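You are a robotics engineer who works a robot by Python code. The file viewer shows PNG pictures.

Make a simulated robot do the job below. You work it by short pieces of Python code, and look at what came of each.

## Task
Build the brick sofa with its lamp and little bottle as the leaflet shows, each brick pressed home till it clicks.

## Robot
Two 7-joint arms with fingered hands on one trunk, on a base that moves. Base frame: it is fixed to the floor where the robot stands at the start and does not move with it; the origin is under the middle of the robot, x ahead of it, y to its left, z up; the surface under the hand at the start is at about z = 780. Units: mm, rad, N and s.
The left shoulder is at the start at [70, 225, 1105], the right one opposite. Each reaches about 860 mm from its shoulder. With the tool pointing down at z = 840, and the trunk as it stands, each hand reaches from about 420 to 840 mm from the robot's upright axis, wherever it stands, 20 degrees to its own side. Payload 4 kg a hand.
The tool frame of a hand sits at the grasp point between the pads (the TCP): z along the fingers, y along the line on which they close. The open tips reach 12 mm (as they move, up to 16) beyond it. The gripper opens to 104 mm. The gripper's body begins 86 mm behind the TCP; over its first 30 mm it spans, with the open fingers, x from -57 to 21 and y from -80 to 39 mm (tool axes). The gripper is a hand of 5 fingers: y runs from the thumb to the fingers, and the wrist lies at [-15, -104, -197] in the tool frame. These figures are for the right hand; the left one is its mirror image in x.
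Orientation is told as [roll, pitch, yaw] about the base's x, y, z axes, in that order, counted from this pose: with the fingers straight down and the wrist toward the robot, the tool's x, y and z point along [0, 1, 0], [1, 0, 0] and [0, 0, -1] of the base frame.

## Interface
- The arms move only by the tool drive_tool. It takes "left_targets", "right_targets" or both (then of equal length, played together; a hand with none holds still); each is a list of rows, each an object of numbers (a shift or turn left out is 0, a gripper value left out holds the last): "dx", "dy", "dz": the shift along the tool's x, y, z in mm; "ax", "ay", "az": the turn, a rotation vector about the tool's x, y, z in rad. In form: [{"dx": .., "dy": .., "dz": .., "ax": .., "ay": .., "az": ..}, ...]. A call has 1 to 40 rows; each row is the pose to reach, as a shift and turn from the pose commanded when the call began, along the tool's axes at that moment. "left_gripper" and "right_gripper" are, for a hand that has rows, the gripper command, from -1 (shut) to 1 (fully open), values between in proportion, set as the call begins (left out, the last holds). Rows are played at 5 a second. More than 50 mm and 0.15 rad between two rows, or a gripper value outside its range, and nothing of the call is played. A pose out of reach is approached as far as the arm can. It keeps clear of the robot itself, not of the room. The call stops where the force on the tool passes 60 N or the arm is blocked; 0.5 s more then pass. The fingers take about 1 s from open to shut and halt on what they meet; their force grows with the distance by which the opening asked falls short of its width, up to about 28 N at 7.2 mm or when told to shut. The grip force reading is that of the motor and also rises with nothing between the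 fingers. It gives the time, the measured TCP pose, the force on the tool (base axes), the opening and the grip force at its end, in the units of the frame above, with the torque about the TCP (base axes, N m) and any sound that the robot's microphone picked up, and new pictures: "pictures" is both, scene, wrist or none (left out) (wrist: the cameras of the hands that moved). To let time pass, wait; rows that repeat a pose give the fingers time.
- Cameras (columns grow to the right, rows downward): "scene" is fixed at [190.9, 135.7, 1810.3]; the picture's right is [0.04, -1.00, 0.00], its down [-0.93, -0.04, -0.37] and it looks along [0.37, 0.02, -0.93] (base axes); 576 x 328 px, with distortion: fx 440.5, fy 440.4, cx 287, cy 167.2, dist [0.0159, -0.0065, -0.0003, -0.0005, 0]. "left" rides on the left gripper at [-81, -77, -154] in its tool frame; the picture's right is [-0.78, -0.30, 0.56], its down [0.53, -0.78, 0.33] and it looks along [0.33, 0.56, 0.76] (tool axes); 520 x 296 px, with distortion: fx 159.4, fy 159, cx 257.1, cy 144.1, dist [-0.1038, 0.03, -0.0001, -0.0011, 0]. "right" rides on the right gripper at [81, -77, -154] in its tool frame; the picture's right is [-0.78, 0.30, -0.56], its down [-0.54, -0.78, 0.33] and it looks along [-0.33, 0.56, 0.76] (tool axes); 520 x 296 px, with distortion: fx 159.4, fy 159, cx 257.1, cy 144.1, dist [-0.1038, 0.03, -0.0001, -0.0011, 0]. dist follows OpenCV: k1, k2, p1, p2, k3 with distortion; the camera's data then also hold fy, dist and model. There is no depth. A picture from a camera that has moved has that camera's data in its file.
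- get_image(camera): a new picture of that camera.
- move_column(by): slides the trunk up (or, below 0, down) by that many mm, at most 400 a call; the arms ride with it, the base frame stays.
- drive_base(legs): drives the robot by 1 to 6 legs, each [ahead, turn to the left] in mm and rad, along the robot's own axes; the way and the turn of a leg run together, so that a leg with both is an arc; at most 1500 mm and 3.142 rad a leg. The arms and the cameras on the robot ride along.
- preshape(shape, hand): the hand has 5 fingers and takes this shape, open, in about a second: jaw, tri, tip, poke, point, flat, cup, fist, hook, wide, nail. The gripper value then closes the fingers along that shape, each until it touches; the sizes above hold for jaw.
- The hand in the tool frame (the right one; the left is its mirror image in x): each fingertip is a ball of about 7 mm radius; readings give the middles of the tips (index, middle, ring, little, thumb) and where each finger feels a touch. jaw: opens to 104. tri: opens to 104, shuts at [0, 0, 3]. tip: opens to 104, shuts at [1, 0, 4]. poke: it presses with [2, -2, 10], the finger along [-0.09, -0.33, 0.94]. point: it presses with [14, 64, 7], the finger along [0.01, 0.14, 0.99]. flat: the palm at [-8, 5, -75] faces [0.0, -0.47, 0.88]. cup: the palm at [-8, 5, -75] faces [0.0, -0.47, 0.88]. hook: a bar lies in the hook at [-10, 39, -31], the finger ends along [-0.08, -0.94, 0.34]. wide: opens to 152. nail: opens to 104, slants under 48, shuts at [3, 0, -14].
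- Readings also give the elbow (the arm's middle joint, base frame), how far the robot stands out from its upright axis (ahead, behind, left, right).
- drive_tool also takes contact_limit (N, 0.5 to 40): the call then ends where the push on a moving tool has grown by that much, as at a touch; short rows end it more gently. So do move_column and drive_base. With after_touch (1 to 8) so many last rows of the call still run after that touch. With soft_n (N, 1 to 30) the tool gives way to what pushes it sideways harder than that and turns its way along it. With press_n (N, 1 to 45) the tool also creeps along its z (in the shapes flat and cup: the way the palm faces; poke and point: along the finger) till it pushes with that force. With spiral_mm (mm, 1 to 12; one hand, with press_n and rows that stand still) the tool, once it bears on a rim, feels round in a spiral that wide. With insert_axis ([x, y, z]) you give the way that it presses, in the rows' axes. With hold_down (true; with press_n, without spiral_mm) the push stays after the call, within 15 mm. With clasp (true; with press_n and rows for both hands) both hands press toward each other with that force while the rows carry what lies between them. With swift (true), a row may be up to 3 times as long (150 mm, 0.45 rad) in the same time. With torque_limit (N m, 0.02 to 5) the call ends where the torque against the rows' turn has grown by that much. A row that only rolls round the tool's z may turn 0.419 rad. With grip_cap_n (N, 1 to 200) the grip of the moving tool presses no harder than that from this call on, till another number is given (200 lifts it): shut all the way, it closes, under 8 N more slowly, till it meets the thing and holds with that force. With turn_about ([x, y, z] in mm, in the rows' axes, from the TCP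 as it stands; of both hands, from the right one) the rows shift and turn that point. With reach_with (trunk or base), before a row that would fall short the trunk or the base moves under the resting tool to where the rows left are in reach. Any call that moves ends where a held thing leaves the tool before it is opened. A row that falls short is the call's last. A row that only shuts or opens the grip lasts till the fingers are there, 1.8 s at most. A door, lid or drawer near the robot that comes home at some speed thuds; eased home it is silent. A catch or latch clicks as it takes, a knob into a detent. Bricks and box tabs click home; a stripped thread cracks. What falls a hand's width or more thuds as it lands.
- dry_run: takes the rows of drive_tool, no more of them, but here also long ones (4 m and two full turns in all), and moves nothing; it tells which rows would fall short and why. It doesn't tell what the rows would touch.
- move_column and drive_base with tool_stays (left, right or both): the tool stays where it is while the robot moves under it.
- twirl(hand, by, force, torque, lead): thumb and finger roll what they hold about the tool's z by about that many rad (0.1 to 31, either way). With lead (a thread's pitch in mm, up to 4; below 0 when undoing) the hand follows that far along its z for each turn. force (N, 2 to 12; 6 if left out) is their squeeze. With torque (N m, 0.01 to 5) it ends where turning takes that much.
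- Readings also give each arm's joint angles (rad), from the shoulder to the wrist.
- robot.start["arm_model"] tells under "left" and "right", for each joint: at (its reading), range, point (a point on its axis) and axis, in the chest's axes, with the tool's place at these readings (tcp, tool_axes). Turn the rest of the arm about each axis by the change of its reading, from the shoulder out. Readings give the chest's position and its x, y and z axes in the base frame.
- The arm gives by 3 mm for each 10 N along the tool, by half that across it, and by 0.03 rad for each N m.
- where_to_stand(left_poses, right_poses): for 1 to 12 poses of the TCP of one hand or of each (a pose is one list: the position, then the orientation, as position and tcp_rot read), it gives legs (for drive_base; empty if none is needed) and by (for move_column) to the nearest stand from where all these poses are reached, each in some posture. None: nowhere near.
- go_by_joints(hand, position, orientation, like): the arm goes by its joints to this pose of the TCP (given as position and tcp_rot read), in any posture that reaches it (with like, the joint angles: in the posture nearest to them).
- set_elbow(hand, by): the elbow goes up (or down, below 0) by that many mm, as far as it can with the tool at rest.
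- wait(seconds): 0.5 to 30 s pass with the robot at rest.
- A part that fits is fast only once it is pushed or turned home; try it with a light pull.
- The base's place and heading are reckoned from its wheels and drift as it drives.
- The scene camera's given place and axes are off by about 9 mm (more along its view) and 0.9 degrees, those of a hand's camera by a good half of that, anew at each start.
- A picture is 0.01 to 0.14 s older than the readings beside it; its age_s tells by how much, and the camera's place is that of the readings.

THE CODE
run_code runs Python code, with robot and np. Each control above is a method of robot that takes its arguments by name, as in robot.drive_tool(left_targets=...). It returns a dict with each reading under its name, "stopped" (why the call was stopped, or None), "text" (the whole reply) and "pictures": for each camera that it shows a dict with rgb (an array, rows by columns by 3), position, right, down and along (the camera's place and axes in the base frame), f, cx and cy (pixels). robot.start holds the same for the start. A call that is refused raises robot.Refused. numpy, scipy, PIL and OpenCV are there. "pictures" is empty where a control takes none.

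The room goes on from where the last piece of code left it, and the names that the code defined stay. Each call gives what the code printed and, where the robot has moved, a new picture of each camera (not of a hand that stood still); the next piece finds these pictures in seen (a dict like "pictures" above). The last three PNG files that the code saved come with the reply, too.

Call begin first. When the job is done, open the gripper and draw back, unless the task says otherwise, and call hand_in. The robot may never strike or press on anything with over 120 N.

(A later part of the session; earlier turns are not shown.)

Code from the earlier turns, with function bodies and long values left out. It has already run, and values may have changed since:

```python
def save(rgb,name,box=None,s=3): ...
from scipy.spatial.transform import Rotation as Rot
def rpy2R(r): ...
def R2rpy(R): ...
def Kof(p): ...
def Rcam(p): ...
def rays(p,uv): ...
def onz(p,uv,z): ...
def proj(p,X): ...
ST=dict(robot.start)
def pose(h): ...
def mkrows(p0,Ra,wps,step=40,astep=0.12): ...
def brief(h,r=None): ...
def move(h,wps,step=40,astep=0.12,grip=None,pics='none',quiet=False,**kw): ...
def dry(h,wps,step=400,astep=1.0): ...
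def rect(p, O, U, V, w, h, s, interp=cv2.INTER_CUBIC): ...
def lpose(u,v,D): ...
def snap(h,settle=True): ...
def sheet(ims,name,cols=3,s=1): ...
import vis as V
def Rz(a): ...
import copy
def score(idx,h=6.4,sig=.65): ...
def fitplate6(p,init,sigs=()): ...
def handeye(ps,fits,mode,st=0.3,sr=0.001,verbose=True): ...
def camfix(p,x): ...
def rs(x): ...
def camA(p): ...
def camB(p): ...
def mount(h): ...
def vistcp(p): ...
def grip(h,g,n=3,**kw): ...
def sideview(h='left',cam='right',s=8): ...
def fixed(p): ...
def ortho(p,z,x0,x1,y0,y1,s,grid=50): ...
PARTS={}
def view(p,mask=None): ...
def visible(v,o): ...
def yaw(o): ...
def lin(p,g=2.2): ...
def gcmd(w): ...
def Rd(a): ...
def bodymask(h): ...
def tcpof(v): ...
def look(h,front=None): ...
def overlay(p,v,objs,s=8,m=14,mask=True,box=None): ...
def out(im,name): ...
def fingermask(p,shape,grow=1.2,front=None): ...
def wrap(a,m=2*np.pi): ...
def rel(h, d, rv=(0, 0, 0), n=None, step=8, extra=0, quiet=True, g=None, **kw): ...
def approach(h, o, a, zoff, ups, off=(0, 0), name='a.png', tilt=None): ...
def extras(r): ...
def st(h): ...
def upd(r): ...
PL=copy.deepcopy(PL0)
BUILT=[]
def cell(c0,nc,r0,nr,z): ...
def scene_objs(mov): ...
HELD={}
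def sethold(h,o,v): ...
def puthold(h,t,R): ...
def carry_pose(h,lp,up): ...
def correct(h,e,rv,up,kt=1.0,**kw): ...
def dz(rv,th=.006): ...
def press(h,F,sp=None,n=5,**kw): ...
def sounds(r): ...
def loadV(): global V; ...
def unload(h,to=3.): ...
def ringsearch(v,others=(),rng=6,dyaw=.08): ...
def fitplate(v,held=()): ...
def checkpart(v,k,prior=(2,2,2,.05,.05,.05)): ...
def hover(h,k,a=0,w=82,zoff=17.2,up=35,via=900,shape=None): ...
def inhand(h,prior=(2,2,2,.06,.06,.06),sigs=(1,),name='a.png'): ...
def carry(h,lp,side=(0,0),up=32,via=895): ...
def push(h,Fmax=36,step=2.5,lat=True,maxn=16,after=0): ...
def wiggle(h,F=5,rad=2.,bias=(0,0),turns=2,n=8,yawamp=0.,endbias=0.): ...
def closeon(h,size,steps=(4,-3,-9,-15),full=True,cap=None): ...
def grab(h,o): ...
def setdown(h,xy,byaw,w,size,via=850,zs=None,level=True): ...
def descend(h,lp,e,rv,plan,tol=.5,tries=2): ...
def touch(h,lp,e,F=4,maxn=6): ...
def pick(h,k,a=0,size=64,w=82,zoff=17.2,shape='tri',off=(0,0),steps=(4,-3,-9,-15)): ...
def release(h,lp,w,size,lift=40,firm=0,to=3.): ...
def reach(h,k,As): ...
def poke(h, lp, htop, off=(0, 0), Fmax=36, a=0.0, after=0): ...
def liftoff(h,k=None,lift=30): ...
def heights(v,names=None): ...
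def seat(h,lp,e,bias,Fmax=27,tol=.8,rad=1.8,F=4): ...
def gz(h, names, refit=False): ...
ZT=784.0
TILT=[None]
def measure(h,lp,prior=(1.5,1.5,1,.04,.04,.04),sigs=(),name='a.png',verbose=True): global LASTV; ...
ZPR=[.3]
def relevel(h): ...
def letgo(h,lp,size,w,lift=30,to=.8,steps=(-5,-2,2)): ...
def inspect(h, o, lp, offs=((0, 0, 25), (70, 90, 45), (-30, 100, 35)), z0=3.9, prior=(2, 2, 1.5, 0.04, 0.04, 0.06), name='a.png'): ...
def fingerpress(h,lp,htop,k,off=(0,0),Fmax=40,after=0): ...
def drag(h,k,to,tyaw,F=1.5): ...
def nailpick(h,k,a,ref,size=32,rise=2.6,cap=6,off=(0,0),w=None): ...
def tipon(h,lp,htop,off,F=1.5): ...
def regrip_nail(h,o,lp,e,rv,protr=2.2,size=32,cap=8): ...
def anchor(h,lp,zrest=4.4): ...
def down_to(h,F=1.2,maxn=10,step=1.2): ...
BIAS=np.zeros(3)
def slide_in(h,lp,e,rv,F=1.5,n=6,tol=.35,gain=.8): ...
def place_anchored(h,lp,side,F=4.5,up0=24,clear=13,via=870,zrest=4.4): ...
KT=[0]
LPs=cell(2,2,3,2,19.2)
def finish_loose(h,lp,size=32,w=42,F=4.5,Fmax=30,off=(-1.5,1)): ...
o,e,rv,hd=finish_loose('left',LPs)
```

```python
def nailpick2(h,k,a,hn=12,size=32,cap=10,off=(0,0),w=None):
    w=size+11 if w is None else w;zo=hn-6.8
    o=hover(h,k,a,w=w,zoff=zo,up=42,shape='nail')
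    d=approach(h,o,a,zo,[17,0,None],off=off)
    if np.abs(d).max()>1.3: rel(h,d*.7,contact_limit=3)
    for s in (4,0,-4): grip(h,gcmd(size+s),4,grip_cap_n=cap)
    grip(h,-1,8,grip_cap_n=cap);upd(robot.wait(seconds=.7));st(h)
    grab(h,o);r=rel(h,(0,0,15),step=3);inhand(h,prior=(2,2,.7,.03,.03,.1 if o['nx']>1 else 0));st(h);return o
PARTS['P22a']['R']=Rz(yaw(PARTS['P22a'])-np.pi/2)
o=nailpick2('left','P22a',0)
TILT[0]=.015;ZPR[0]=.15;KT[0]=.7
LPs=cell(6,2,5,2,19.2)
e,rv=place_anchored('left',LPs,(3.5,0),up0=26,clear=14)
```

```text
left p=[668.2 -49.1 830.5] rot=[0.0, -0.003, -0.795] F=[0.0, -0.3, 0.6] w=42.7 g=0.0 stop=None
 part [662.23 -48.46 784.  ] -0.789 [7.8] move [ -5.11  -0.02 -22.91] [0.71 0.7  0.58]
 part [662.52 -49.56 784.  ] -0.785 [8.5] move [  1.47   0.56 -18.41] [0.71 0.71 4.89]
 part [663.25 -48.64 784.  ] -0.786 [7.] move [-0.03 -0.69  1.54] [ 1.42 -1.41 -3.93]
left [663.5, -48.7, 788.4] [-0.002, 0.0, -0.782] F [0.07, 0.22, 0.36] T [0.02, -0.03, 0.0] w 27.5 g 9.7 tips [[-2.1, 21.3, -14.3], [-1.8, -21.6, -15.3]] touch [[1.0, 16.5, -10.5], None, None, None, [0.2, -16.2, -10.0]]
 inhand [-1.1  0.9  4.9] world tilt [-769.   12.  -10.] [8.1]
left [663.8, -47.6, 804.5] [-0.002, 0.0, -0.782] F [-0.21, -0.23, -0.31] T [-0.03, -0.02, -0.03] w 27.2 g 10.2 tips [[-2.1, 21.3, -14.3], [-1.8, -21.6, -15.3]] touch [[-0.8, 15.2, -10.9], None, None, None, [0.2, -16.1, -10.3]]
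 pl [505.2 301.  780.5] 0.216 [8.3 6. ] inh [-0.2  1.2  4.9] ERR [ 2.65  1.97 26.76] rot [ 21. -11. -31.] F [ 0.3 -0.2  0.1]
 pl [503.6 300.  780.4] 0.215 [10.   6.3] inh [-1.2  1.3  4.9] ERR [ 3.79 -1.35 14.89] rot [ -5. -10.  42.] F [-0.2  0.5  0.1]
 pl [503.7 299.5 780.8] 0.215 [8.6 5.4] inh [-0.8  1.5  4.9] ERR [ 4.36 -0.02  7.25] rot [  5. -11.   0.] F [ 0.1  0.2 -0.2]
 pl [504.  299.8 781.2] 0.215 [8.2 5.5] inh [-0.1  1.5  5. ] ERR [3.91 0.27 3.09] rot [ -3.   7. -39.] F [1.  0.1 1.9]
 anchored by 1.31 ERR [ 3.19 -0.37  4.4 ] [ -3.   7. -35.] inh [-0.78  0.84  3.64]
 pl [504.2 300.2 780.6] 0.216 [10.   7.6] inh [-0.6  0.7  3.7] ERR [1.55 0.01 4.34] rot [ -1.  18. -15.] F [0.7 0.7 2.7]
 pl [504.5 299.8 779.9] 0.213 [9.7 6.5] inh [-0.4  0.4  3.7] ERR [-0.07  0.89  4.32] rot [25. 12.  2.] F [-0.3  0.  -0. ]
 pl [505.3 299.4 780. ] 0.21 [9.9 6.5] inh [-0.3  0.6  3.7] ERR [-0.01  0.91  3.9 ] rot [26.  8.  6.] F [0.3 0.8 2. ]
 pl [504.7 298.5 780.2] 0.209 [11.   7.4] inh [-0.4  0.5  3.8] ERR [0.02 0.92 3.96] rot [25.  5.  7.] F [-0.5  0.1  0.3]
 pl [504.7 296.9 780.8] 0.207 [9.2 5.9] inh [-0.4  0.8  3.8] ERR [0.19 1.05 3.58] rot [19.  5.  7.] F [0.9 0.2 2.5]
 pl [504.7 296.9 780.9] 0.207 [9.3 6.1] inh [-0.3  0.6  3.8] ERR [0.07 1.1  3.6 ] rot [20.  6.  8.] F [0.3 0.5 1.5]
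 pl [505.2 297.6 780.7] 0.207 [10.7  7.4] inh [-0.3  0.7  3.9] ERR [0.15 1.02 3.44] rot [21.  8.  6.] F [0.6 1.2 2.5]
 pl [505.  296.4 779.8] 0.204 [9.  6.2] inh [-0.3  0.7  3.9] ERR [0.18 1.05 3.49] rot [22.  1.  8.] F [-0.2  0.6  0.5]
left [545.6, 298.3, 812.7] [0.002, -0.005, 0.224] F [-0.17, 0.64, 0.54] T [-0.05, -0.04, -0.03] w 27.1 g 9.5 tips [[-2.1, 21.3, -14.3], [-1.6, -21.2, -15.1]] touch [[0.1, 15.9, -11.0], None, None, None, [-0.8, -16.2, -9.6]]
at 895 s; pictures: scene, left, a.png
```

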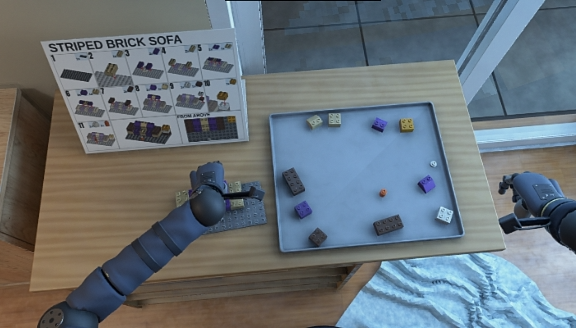

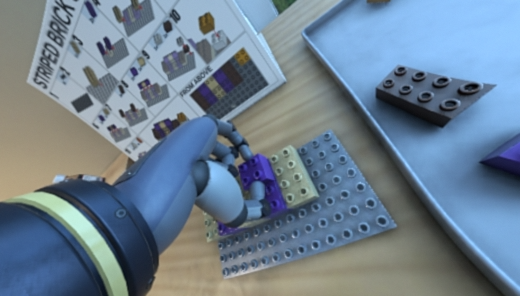

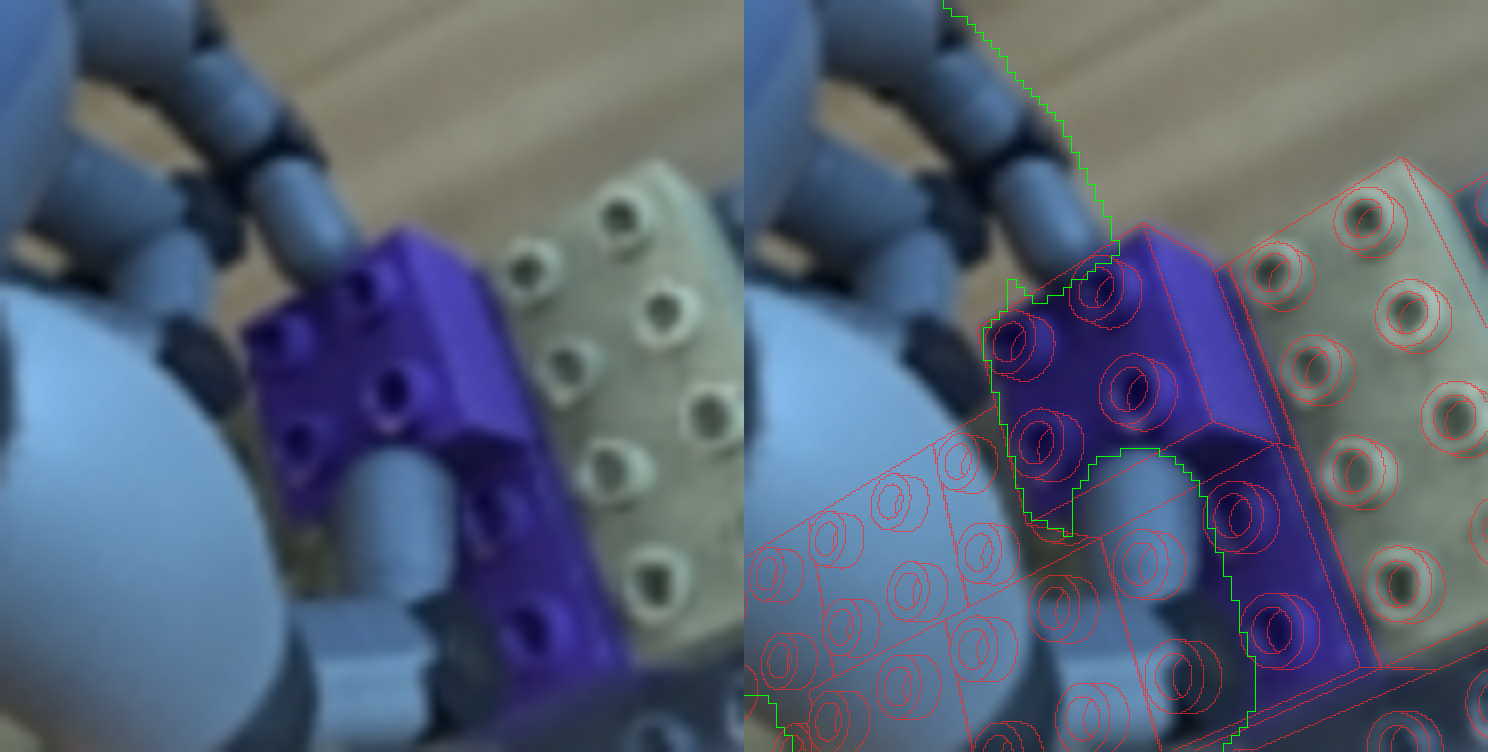

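```python
def slide_in(h,lp,e,rv,F=1.5,n=6,tol=.35,gain=.8):
    same=0
    for i in range(n):
        d=(e-BIAS)[:2]
        if np.abs(d).max()<tol and abs(rv[2])<.025: break
        f=ST[h+'_mean force'][2];w=np.array([0,0,-dz(rv[2],.012)])
        r=rel(h,PL['R']@np.r_[-np.clip(d*gain,-1.5,1.5),np.clip((f-F)*.4,-.6,1)],w,n=2,extra=1)
        if sounds(r): print(sounds(r))
        e0=e;e,rv=measure(h,lp)
        same=same+1 if np.abs(e-e0)[:2].max()<.25 and np.abs(d).max()<1.4 else 0
        if same>=2: print(' caught');break
    return e,rv
o,e,rv,hd=finish_loose('left',LPs,F=6)
```

```text
pl [505.  295.3 780.4] 0.204 [10.3  7.5] inh [0.5 1.1 3.9] ERR [0.83 1.33 1.5 ] rot [48.  3. 10.] F [-2.   1.8  6. ]
unloaded [544.8, 296.5, 811.7] [0.5, 0.8, 1.7] [-0.04, 0.02, -0.05]
left [544.2, 296.5, 811.6] [0.0, -0.006, 0.223] F [-0.1, 0.06, -0.23] T [-0.01, 0.01, 0.04] w 42.3 g 0.1 tips [[-0.9, 27.6, -14.3], [-0.8, -29.5, -15.2]] touch None
 inspect P22a ERR [-0.05 -0.03  2.94] rot [41. -6.  1.] [5.5 7.4 5.1] sd [0.03 0.03 0.11]
 tip off [-0.07 -0.37  0.16]
left p=[545.2 298.3 838. ] rot=[0.001, 0.0, 0.206] F=[-0.8, -0.2, 0.4] w=0.0 g=0.1 stop=stopped in row 9 (left hand): the force on the tool changed by as much as was asked; the commanded pose now lies on the row's line, as far along as the tool got
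left [545.2, 298.3, 838.0] [0.001, 0.0, 0.206] F None T [0.0, 0.01, 0.01] w 0.0 g 0.1 tips [[-1.9, -0.3, 1.9], [-6.0, -3.5, -40.4]] touch [[-3.0, 3.9, 9.5], None, None, None, None]
push z/F 838.0/4 836.9/7 836.5/11 834.8/13* 833.2/16 835.0/18 heard: click F [-0.54, 2.06, 18.26] T [-0.02, -0.07, 0.01]
left [546.1, 299.5, 835.0] [-0.007, -0.014, 0.209] F [-0.54, 2.06, 18.26] T [-0.02, -0.07, 0.01] w 0.0 g 0.0 tips [[-2.6, -1.8, 2.4], [-6.1, -3.8, -40.7]] touch [[-5.7, 1.2, 9.6], None, None, None, None]
unloaded [543.4, 300.0, 836.3] [0.1, -0.4, 1.8] [-0.02, -0.02, -0.02]
 plate [507.59 296.11 780.29] 0.215
 check P22a [-0.47  0.22  0.72] [-16.  30.  11.] [5.2] sd [0.32 0.44 0.9 ]
at 927 s; pictures: scene, left, a.png, b.png
```

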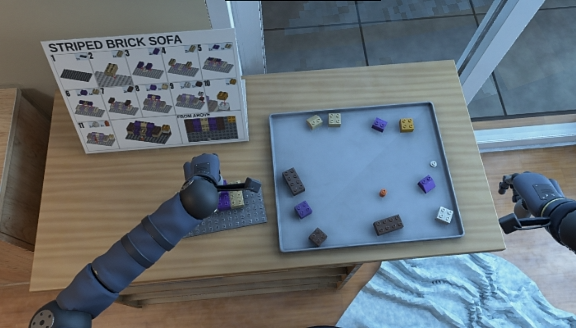

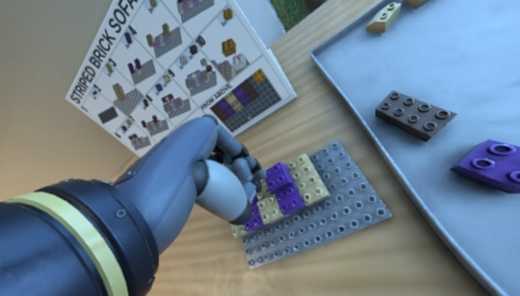

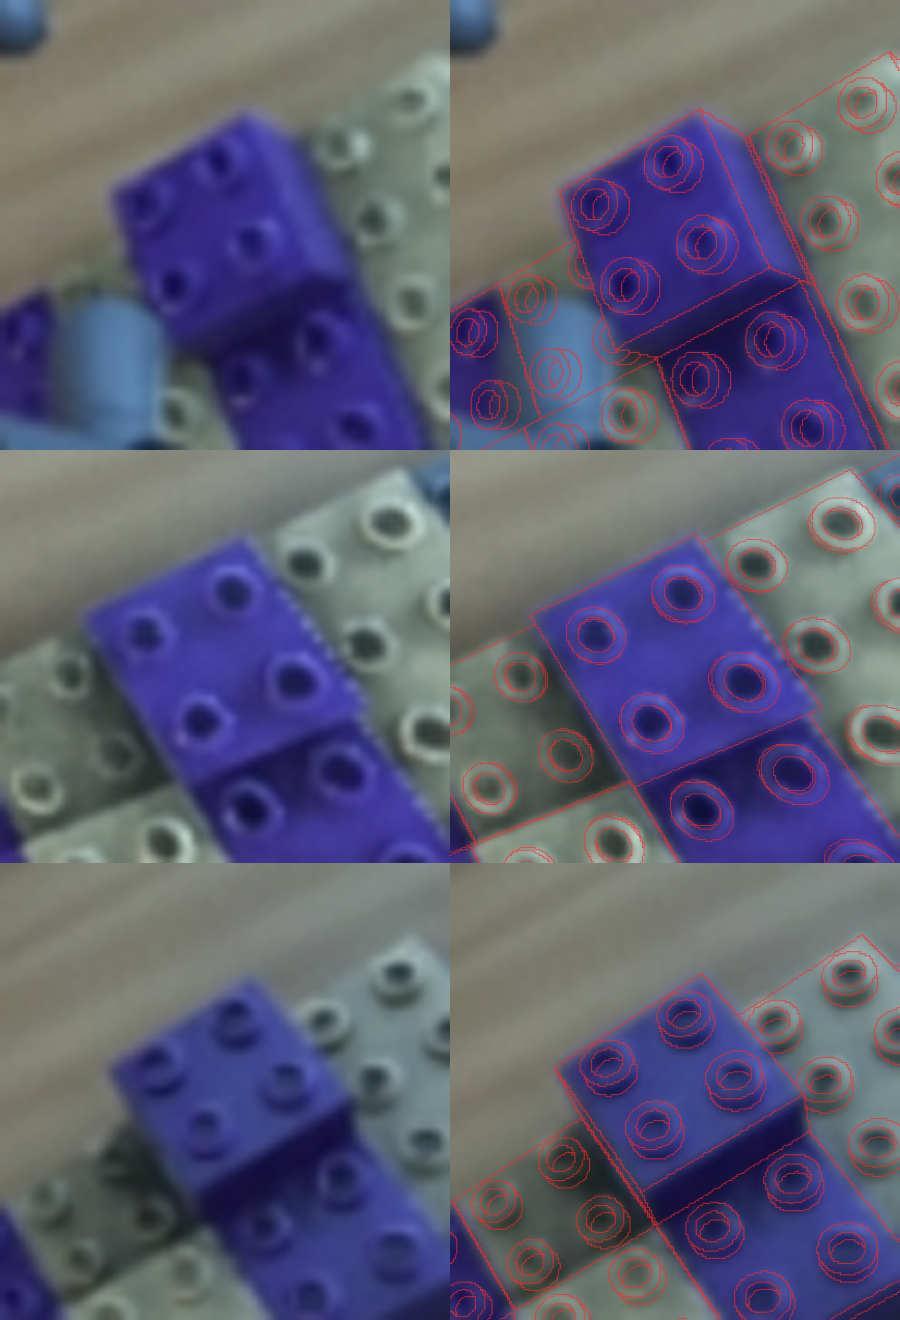

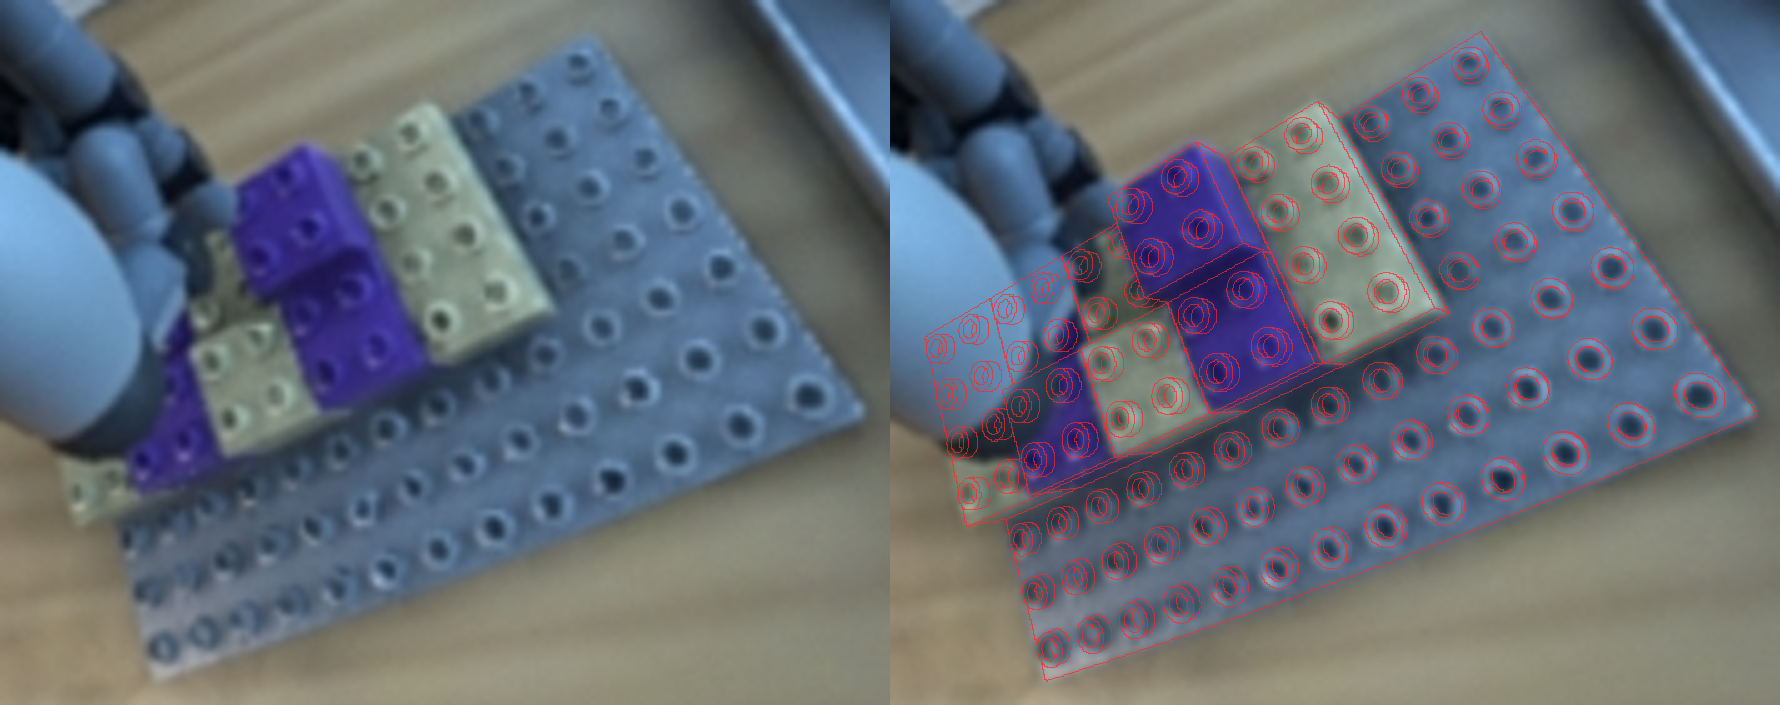

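```python
h='left';o=PARTS['T22'];tyaw=-.3
print(dry(h,[(pose(h)[0]+[0,0,30],pose(h)[1]),([o['t'][0],o['t'][1],885],Rd(tyaw)),(o['t']+[0,0,28],Rd(tyaw))]).split('\n')[0])
move(h,[(pose(h)[0]+[0,0,25],pose(h)[1]),([o['t'][0],o['t'][1],885],Rd(tyaw))],step=30,astep=.1,quiet=True)
move(h,[(o['t']+[0,0,o['h']+50],Rd(tyaw))],step=20)
v,p=look(h);V.fit([v],[o],[4,4,0,0,0,.1],iters=8,sigs=(1.2,),ss=3,ground=0,sig=.85);t,R=tcpof(v);tip=np.array(ST[h+'_fingertips'][0])
out(np.hstack([ortho(p,z,690,810,-40,110,6,20) for z in (784,803)]),'b.png')
tg=o['t']+[0,0,o['h']+7];print(' part',o['t'],yaw(o))
rel(h,tg+[0,0,8]-(t+R@tip),step=8,contact_limit=3);down_to(h,F=1.5);st(h)
for i in range(3):
    r=rel(h,(-3,0,0),n=2,extra=2,press_n=2.5);print(ST[h+'_position'],ST[h+'_mean force'],ST.get(h+'_touch'))
v,p=look(h);q=copy.deepcopy(o);q['t'][0]-=7;V.fit([v],[q],[4,4,.5,.1,.1,.2],iters=10,sigs=(1.5,1),ss=3,ground=0,sig=.85);print(q['t'],Rot.from_matrix(q['R']).as_euler('ZYX'))
out(overlay(p,v,[q],m=22,s=7),'a.png')
```

```text
every row is in reach
left p=[751.2  18.8 852.8] rot=[0.001, 0.005, -0.304] F=[0.5, -0.2, 0.3] w=0.0 g=0.0 stop=None
 part [753.62  15.51 784.  ] 0.02089541577629214
left [755.1, 17.4, 813.5] [0.0, 0.001, -0.307] F [-0.04, -0.23, 2.85] T [0.01, 0.02, -0.03] w 0.0 g 0.0 tips [[-1.3, -0.4, 3.2], [-6.1, -3.8, -40.7]] touch [[-6.0, 3.4, 11.4], None, None, None, None]
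[752.7, 17.0, 815.0] [0.07, 0.04, 2.83] [[-4.5, 6.2, 11.4], None, None, None, None]
[750.1, 15.6, 814.5] [0.92, 0.05, 2.6] [[-4.8, 3.1, 10.4], None, None, None, None]
[746.0, 17.9, 813.2] [0.28, 0.16, 1.42] [[-5.3, 2.1, 9.9], None, None, None, None]
[745.7   16.05 784.58] [ 0.05 -0.02  0.04]
at 943 s; pictures: scene, left, b.png, a.png
```

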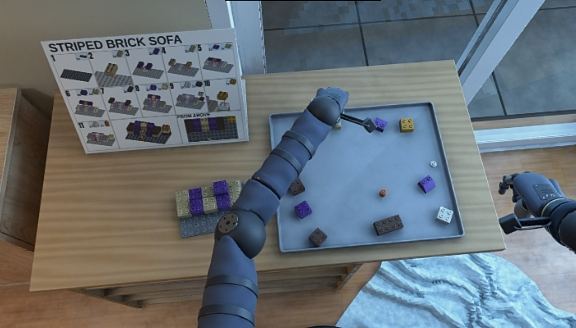

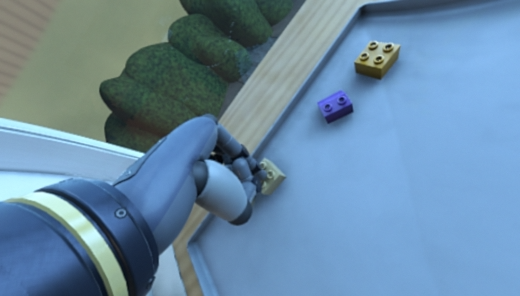

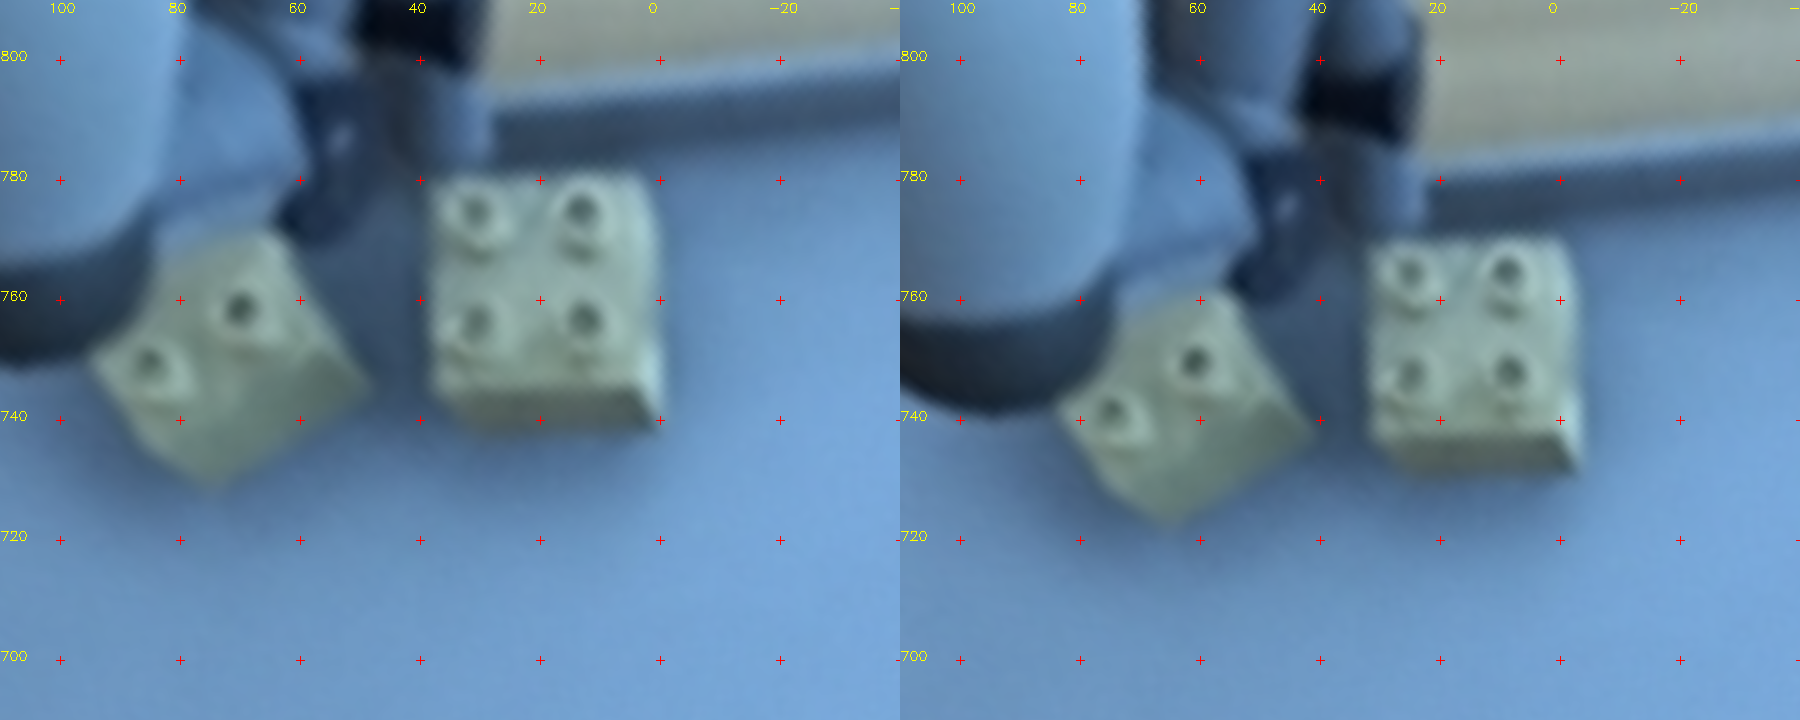

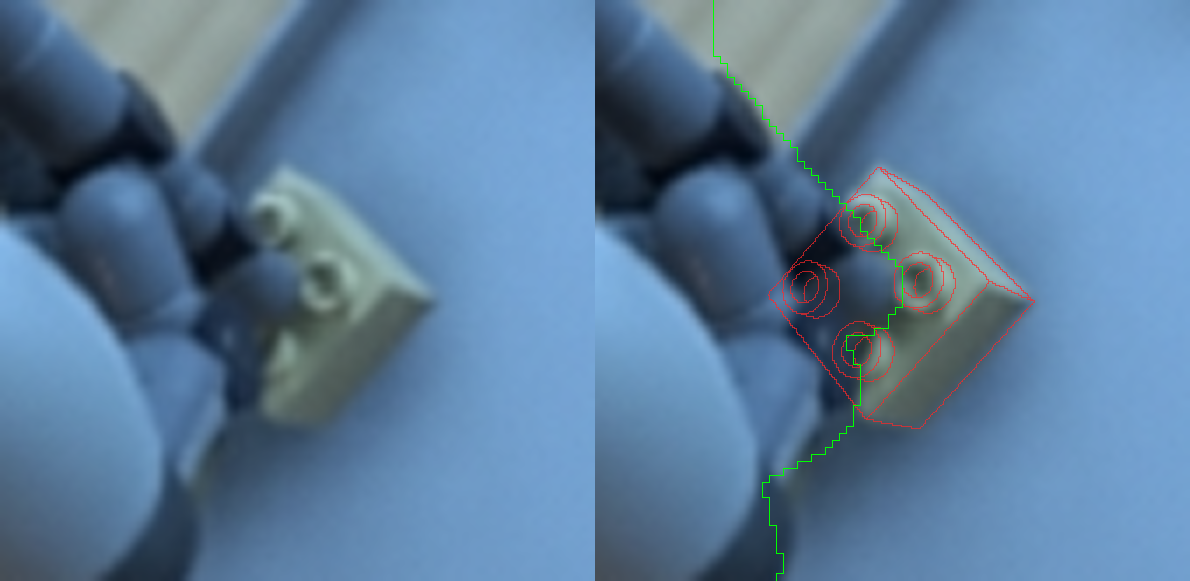

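```python
d=np.array([-105,-5,0.]);r=rel(h,d,step=3,press_n=2);st(h)
rel(h,(0,0,45),step=8);o['t']=q['t']+d;o['t'][2]=ZT
v,p=look(h);f=V.fit([v],[o],[6,6,0,0,0,.4],iters=14,sigs=(3,2,1.5,1),ss=3,ground=0,sig=.85);print(' now',o['t'],yaw(o),f['rms'])
out(overlay(p,v,[o],m=22,s=7),'b.png')
o=nailpick2('left','T22',0)
LPs=cell(4,2,5,2,19.2)
e,rv=place_anchored('left',LPs,(3,3.5),up0=31,clear=14,via=885)
```

```text
left [640.0, 13.2, 806.7] [0.001, 0.004, -0.303] F None T [0.0, -0.02, -0.01] w 0.0 g 0.1 tips [[-2.6, 1.5, 3.0], [-6.1, -3.8, -40.7]] touch None
 now [654.42   9.52 784.  ] 0.03642368420629615 [np.float64(8.7)]
left p=[654.1  10.9 831.9] rot=[0.004, 0.005, 0.037] F=[0.7, 0.1, -0.3] w=42.1 g=0.0 stop=None
 part [654.35  10.25 784.  ] 0.07 [11.6] move [  0.39  -0.52 -25.6 ] [-3.73 -5.21 33.14]
 part [654.94   9.5  784.  ] 0.021 [10.7] move [  0.65  -0.81 -19.62] [ -1.14   2.95 -49.61]
left p=[655.1  10.5 809.4] rot=[-0.006, -0.012, 0.053] F=[-0.3, 0.4, 4.4] w=42.5 g=0.0 stop=stopped in row 3 (left hand): the force on the tool changed by as much as was asked; the commanded pose now lies on the row's line, as far along as the tool got
left p=[655.5  11.1 810. ] rot=[-0.008, -0.008, 0.047] F=[-0.6, -0.1, 3.3] w=42.4 g=0.0 stop=stopped in row 2 (left hand): the force on the tool changed by as much as was asked; the commanded pose now lies on the row's line, as far along as the tool got
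left [654.7, 10.6, 811.4] [-0.001, -0.006, 0.046] F [-0.12, -0.43, 4.83] T [-0.01, -0.1, -0.02] w 0.0 g 10.1 tips [[-4.5, 1.7, -14.2], [-1.2, -6.0, -15.5]] touch [[-1.2, 18.5, -15.0], None, None, None, None]
 inhand [ 3.    3.38 26.54] world tilt [ 37. 143. 101.] [16.3]
left [654.8, 11.7, 823.3] [-0.001, 0.0, 0.045] F [0.15, -0.3, 0.28] T [0.02, -0.01, 0.03] w 0.0 g 10.0 tips [[-4.5, 2.5, -13.9], [-1.2, -6.0, -15.5]] touch None
 pl [506.9 295.8 780.6] 0.217 [ 9.9 10. ] inh [ 4.4  4.1 26.5] ERR [ 5.93  6.55 31.71] rot [  -5.   -2. -102.] F [0.2 0.5 0.1]
 pl [508.2 295.4 781.4] 0.214 [9.2 9.8] inh [ 6.7  7.4 26.7] ERR [ 6.18  5.88 12.7 ] rot [  5.  -1. -49.] F [0.1 0.1 0. ]
 pl [506.3 296.  780.7] 0.215 [ 8.9 10.5] inh [ 5.9  8.1 26.9] ERR [4.26 3.82 8.29] rot [  6.   1. -36.] F [-0.1  0.2  0. ]
 pl [506.9 296.3 781. ] 0.216 [8.8 9.9] inh [ 5.7  6.2 26.6] ERR [ 3.3   1.57 -3.92] rot [  6.   6. -47.] F [-0.2 -0.1  0.1]
 anchored by 8.32 ERR [-1.55 -1.86  4.4 ] [  6.   6. -24.] inh [ 2.13  2.03 18.01]
 pl [506.9 294.9 781.5] 0.217 [ 9.9 11.2] inh [ 2.   1.5 18. ] ERR [-1.71 -1.03  3.17] rot [-8. 18. -4.] F [0.1 0.4 0.1]
 pl [506.7 296.  780.6] 0.214 [ 9.7 10.4] inh [ 1.9 -0.4 17.8] ERR [-1.72 -0.5   3.14] rot [-11.  17. -23.] F [-0.   0.2 -0. ]
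 pl [507. 296. 780.] 0.214 [ 9.7 10. ] inh [ 0.8 -0.3 17.9] ERR [-1.03 -0.18  1.75] rot [-14.  26.  -9.] F [-0.3 -0.1  0.2]
 pl [506.6 295.9 781.3] 0.215 [8.7 8.6] inh [ 1.2 -0.9 17.8] ERR [-0.48 -0.24  1.73] rot [-18.  28. -26.] F [ 0.1 -0.2  0.3]
 pl [507.1 296.  781.3] 0.213 [8.7 8.8] inh [ 1.3 -1.  17.8] ERR [-0.57 -0.08  1.51] rot [-21.  30. -37.] F [-0.3 -0.3 -0.2]
 pl [506.5 295.9 781.2] 0.215 [10.1  9.7] inh [ 0.4 -1.3 17.8] ERR [-0.44 -0.17  1.19] rot [-19.  28.  -6.] F [-0.   0.2 -0.2]
 caught
left [538.4, 328.6, 826.2] [-0.109, -0.138, 0.445] F [-0.05, 0.17, -0.18] T [0.0, 0.01, 0.01] w 0.0 g 10.2 tips [[-4.5, 2.5, -13.9], [-1.2, -6.0, -15.5]] touch None
at 997 s; pictures: scene, left, b.png, a.png
```

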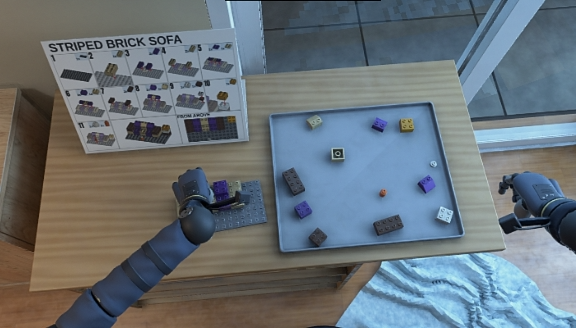

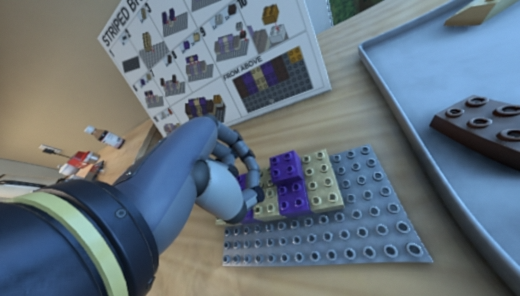

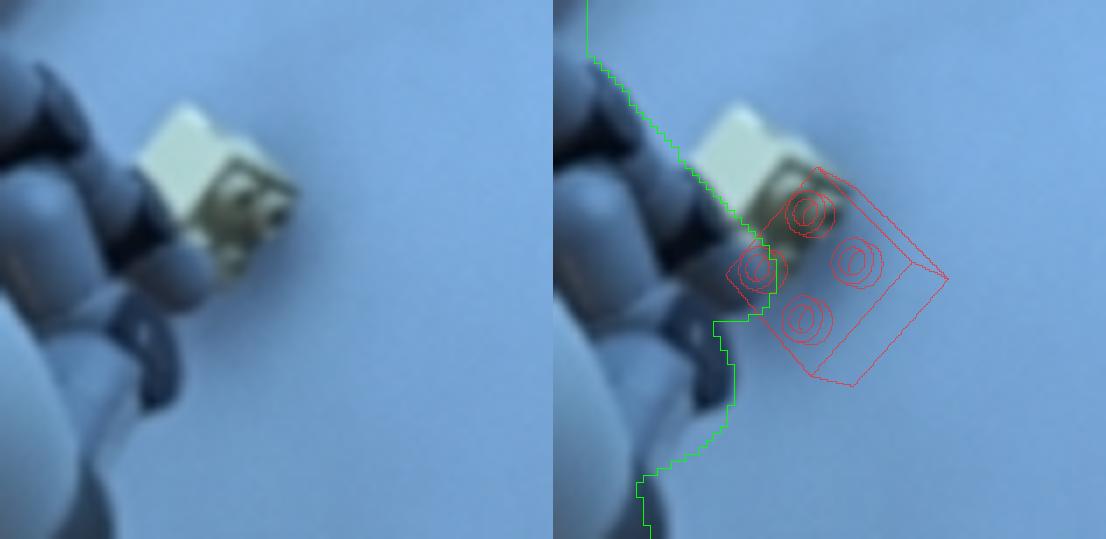

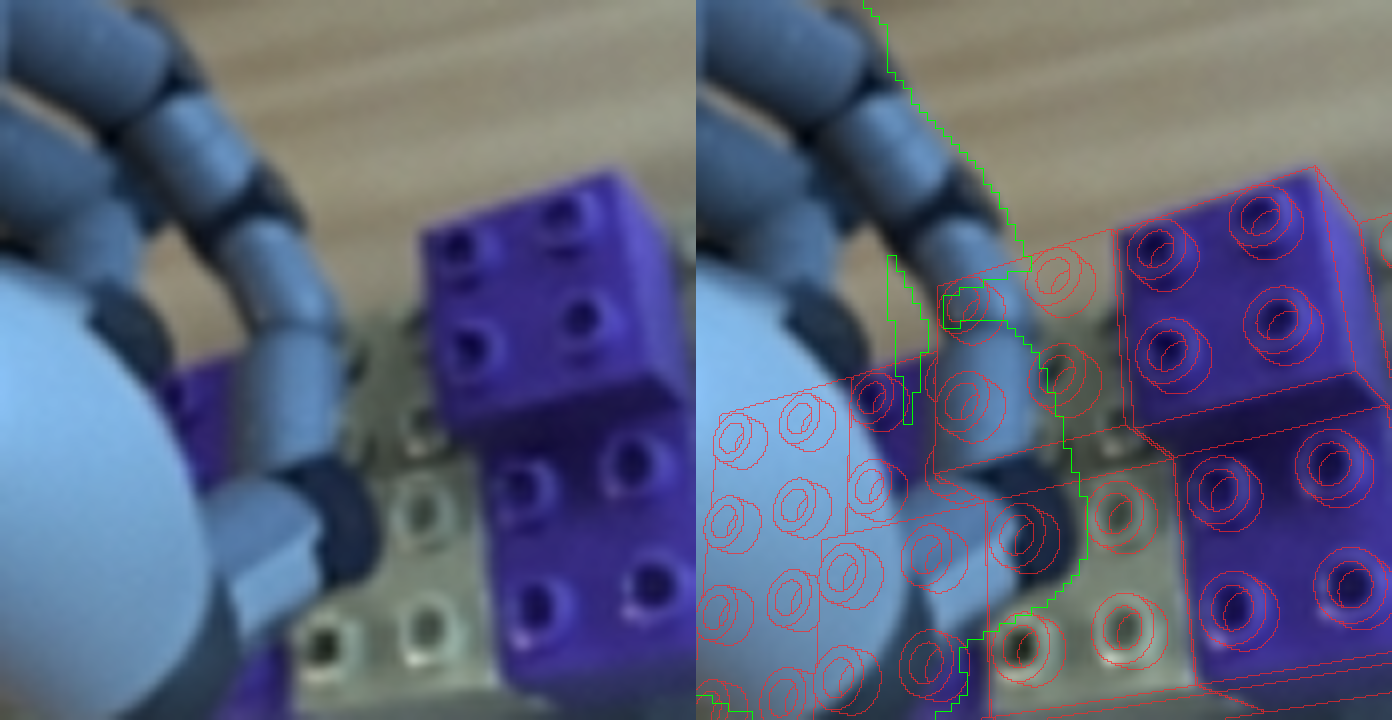

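```python
HELD.pop('left');rel('left',(0,0,50),step=10)
r=move('left',[([520,330,890],Rd(.2)),([660,50,870],Rd(0))],step=30,grip=gcmd(43))
v,p=look('left');TV=[(v,p)]
out(np.hstack([ortho(p,z,600,740,-60,80,6,20) for z in (784,805)]),'a.png')
r=move('left',[([590,70,850],Rd(0))],step=30)
v,p=look('left');TV.append((v,p))
out(np.hstack([ortho(p,z,600,740,-60,80,6,20) for z in (784,805)]),'b.png')
```

```text
left p=[658.9  46.5 867. ] rot=[0.006, 0.0, -0.005] F=[1.0, 0.8, -0.4] w=41.8 g=0.0 stop=None
left p=[590.5  71.6 852.5] rot=[-0.001, 0.0, 0.005] F=[-0.7, 0.1, -1.1] w=41.8 g=0.1 stop=None
at 1004 s; pictures: scene, left, a.png, b.png
```

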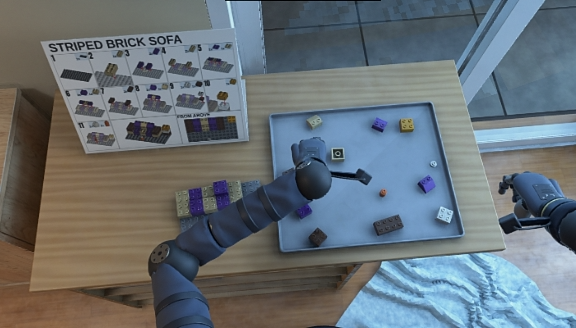

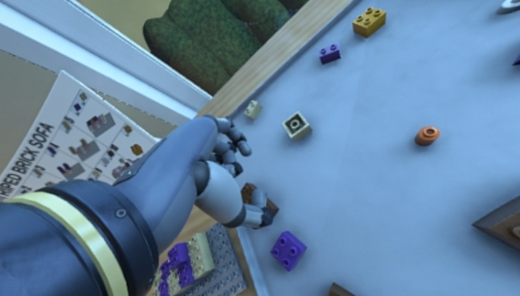

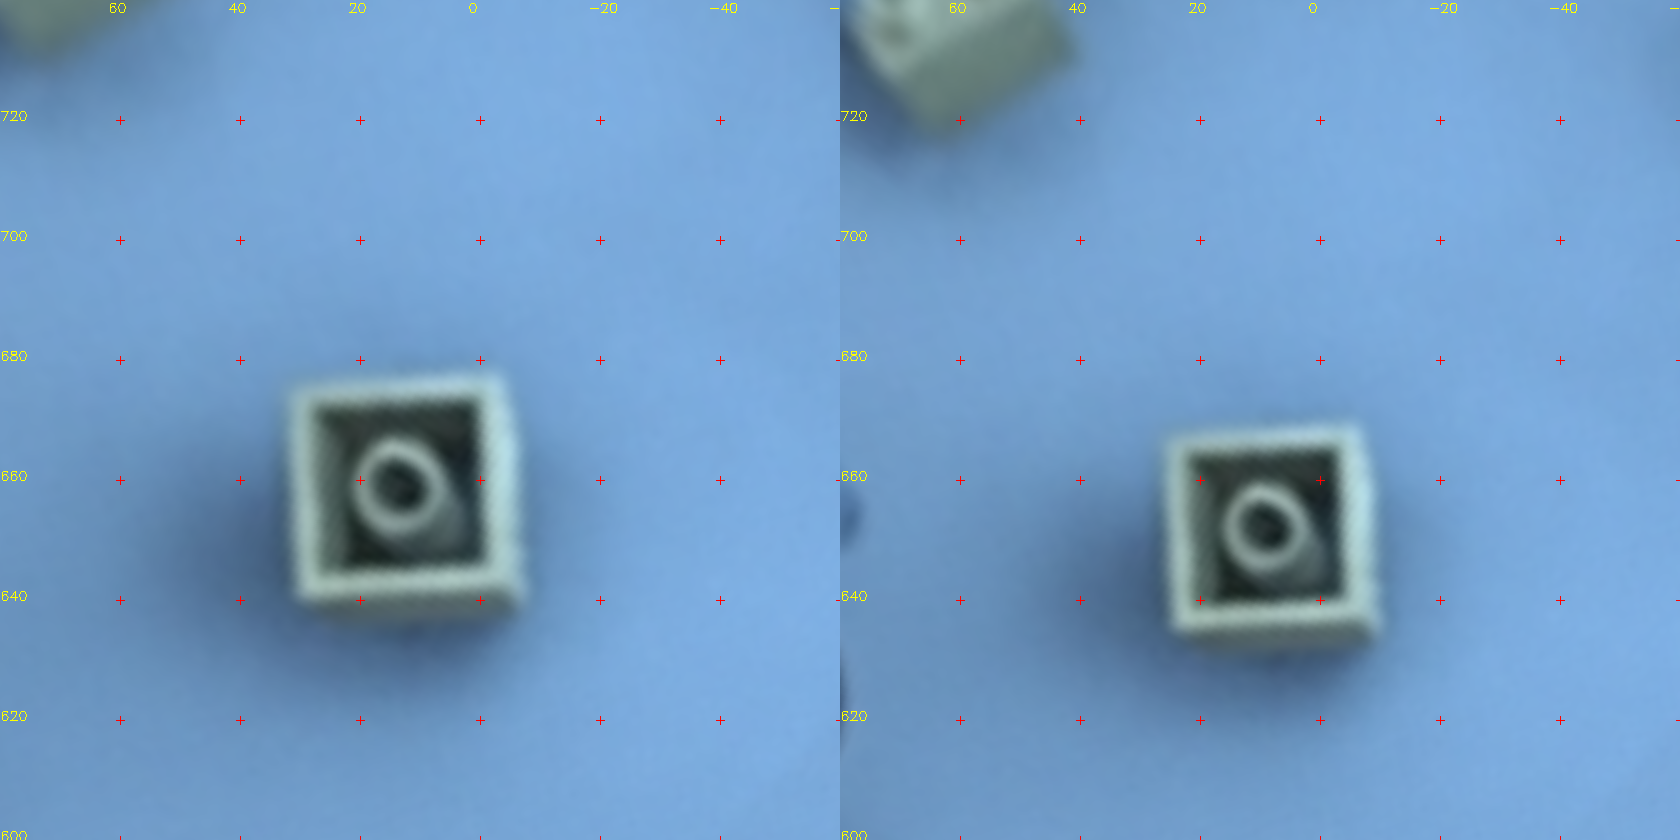

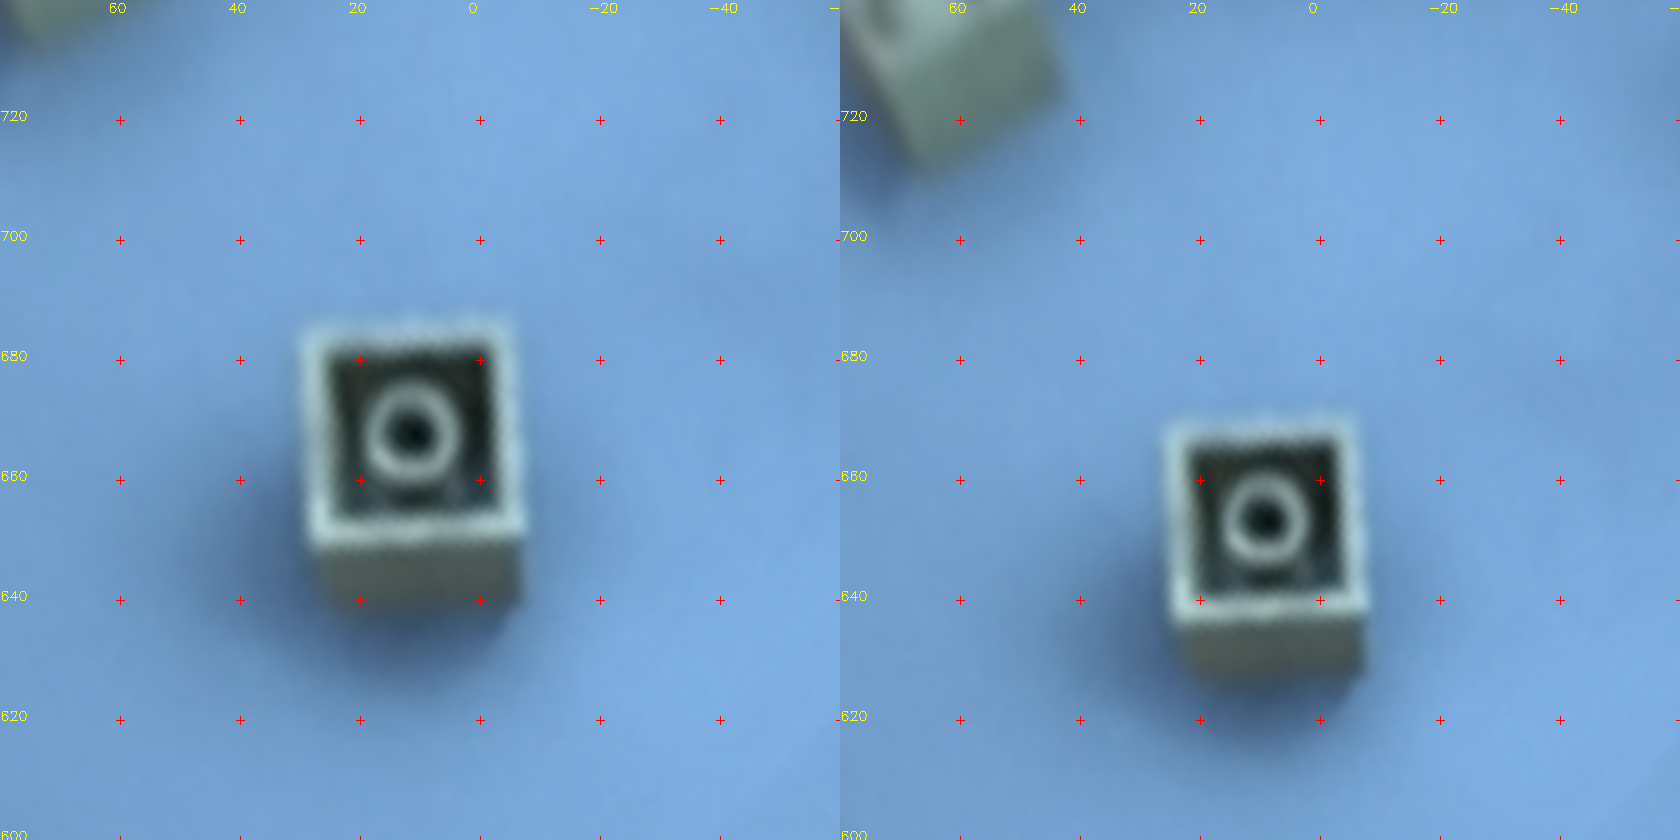

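```python
s=open('vis.py').read()
s=s.replace("    tt=(h+sh-O[2])/D[:,2];tb=","""    if o['kind']=='box' and (lab==11).any():
        Q=O[:2]+D[:,:2]*np.where(hit,T,0)[:,None];rq=np.hypot(Q[:,0],Q[:,1]);lab[(lab==11)&(np.abs(Q[:,0])<a-3)&(np.abs(Q[:,1])<b-3)&((rq>6.6)|(rq<4.4))]=12
    tt=(h+sh-O[2])/D[:,2];tb=""")
open('vis.py','w').write(s);loadV()
def Rx(a): return Rot.from_euler('x',a).as_matrix()
o=PARTS['T22'];o['t']=np.array([651.5,8.6,ZT+23.7]);o['R']=Rz(.055)@Rx(np.pi)
f=V.fit([x[0] for x in TV],[o],[3,3,2,0,0,.1],iters=10,sigs=(1,),ss=3,sig=.85);print(o['t'],yaw(o),f['rms'])
out(overlay(TV[0][1],TV[0][0],[o],m=14,s=7,mask=False),'a.png')
def Rtilt(a,roll): return Rz(a)@rpy2R([roll,0,0])
def center(o): return o['t']+o['R'][:,2]*o['h']/2
Ra=Rtilt(yaw(o),-np.pi/4);Rb=Rtilt(yaw(o),np.pi/4);c=center(o);TIP=np.array([0,0,3.5])
pa=c-Ra@TIP;pb=np.array([570,-10,800])-Rb@TIP
print(dry('left',[(pa+[0,30,60],Ra),(pa,Ra),(pa+[0,0,70],Ra),(pb+[0,0,70],Rb),(pb,Rb)],60,.2))
```

```text
[651.43   8.57 807.55] 0.048466425445993264 [np.float64(12.5), np.float64(11.3)]
every row is in reach
left fingertips at the last pose, as now bent (base frame): [[598.0, -21.0, 809.0], [567.0, -39.0, 841.0], [564.0, -33.0, 858.0], [563.0, -30.0, 871.0], [541.0, -24.0, 811.0]]
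at 1004 s; pictures: scene, a.png
```

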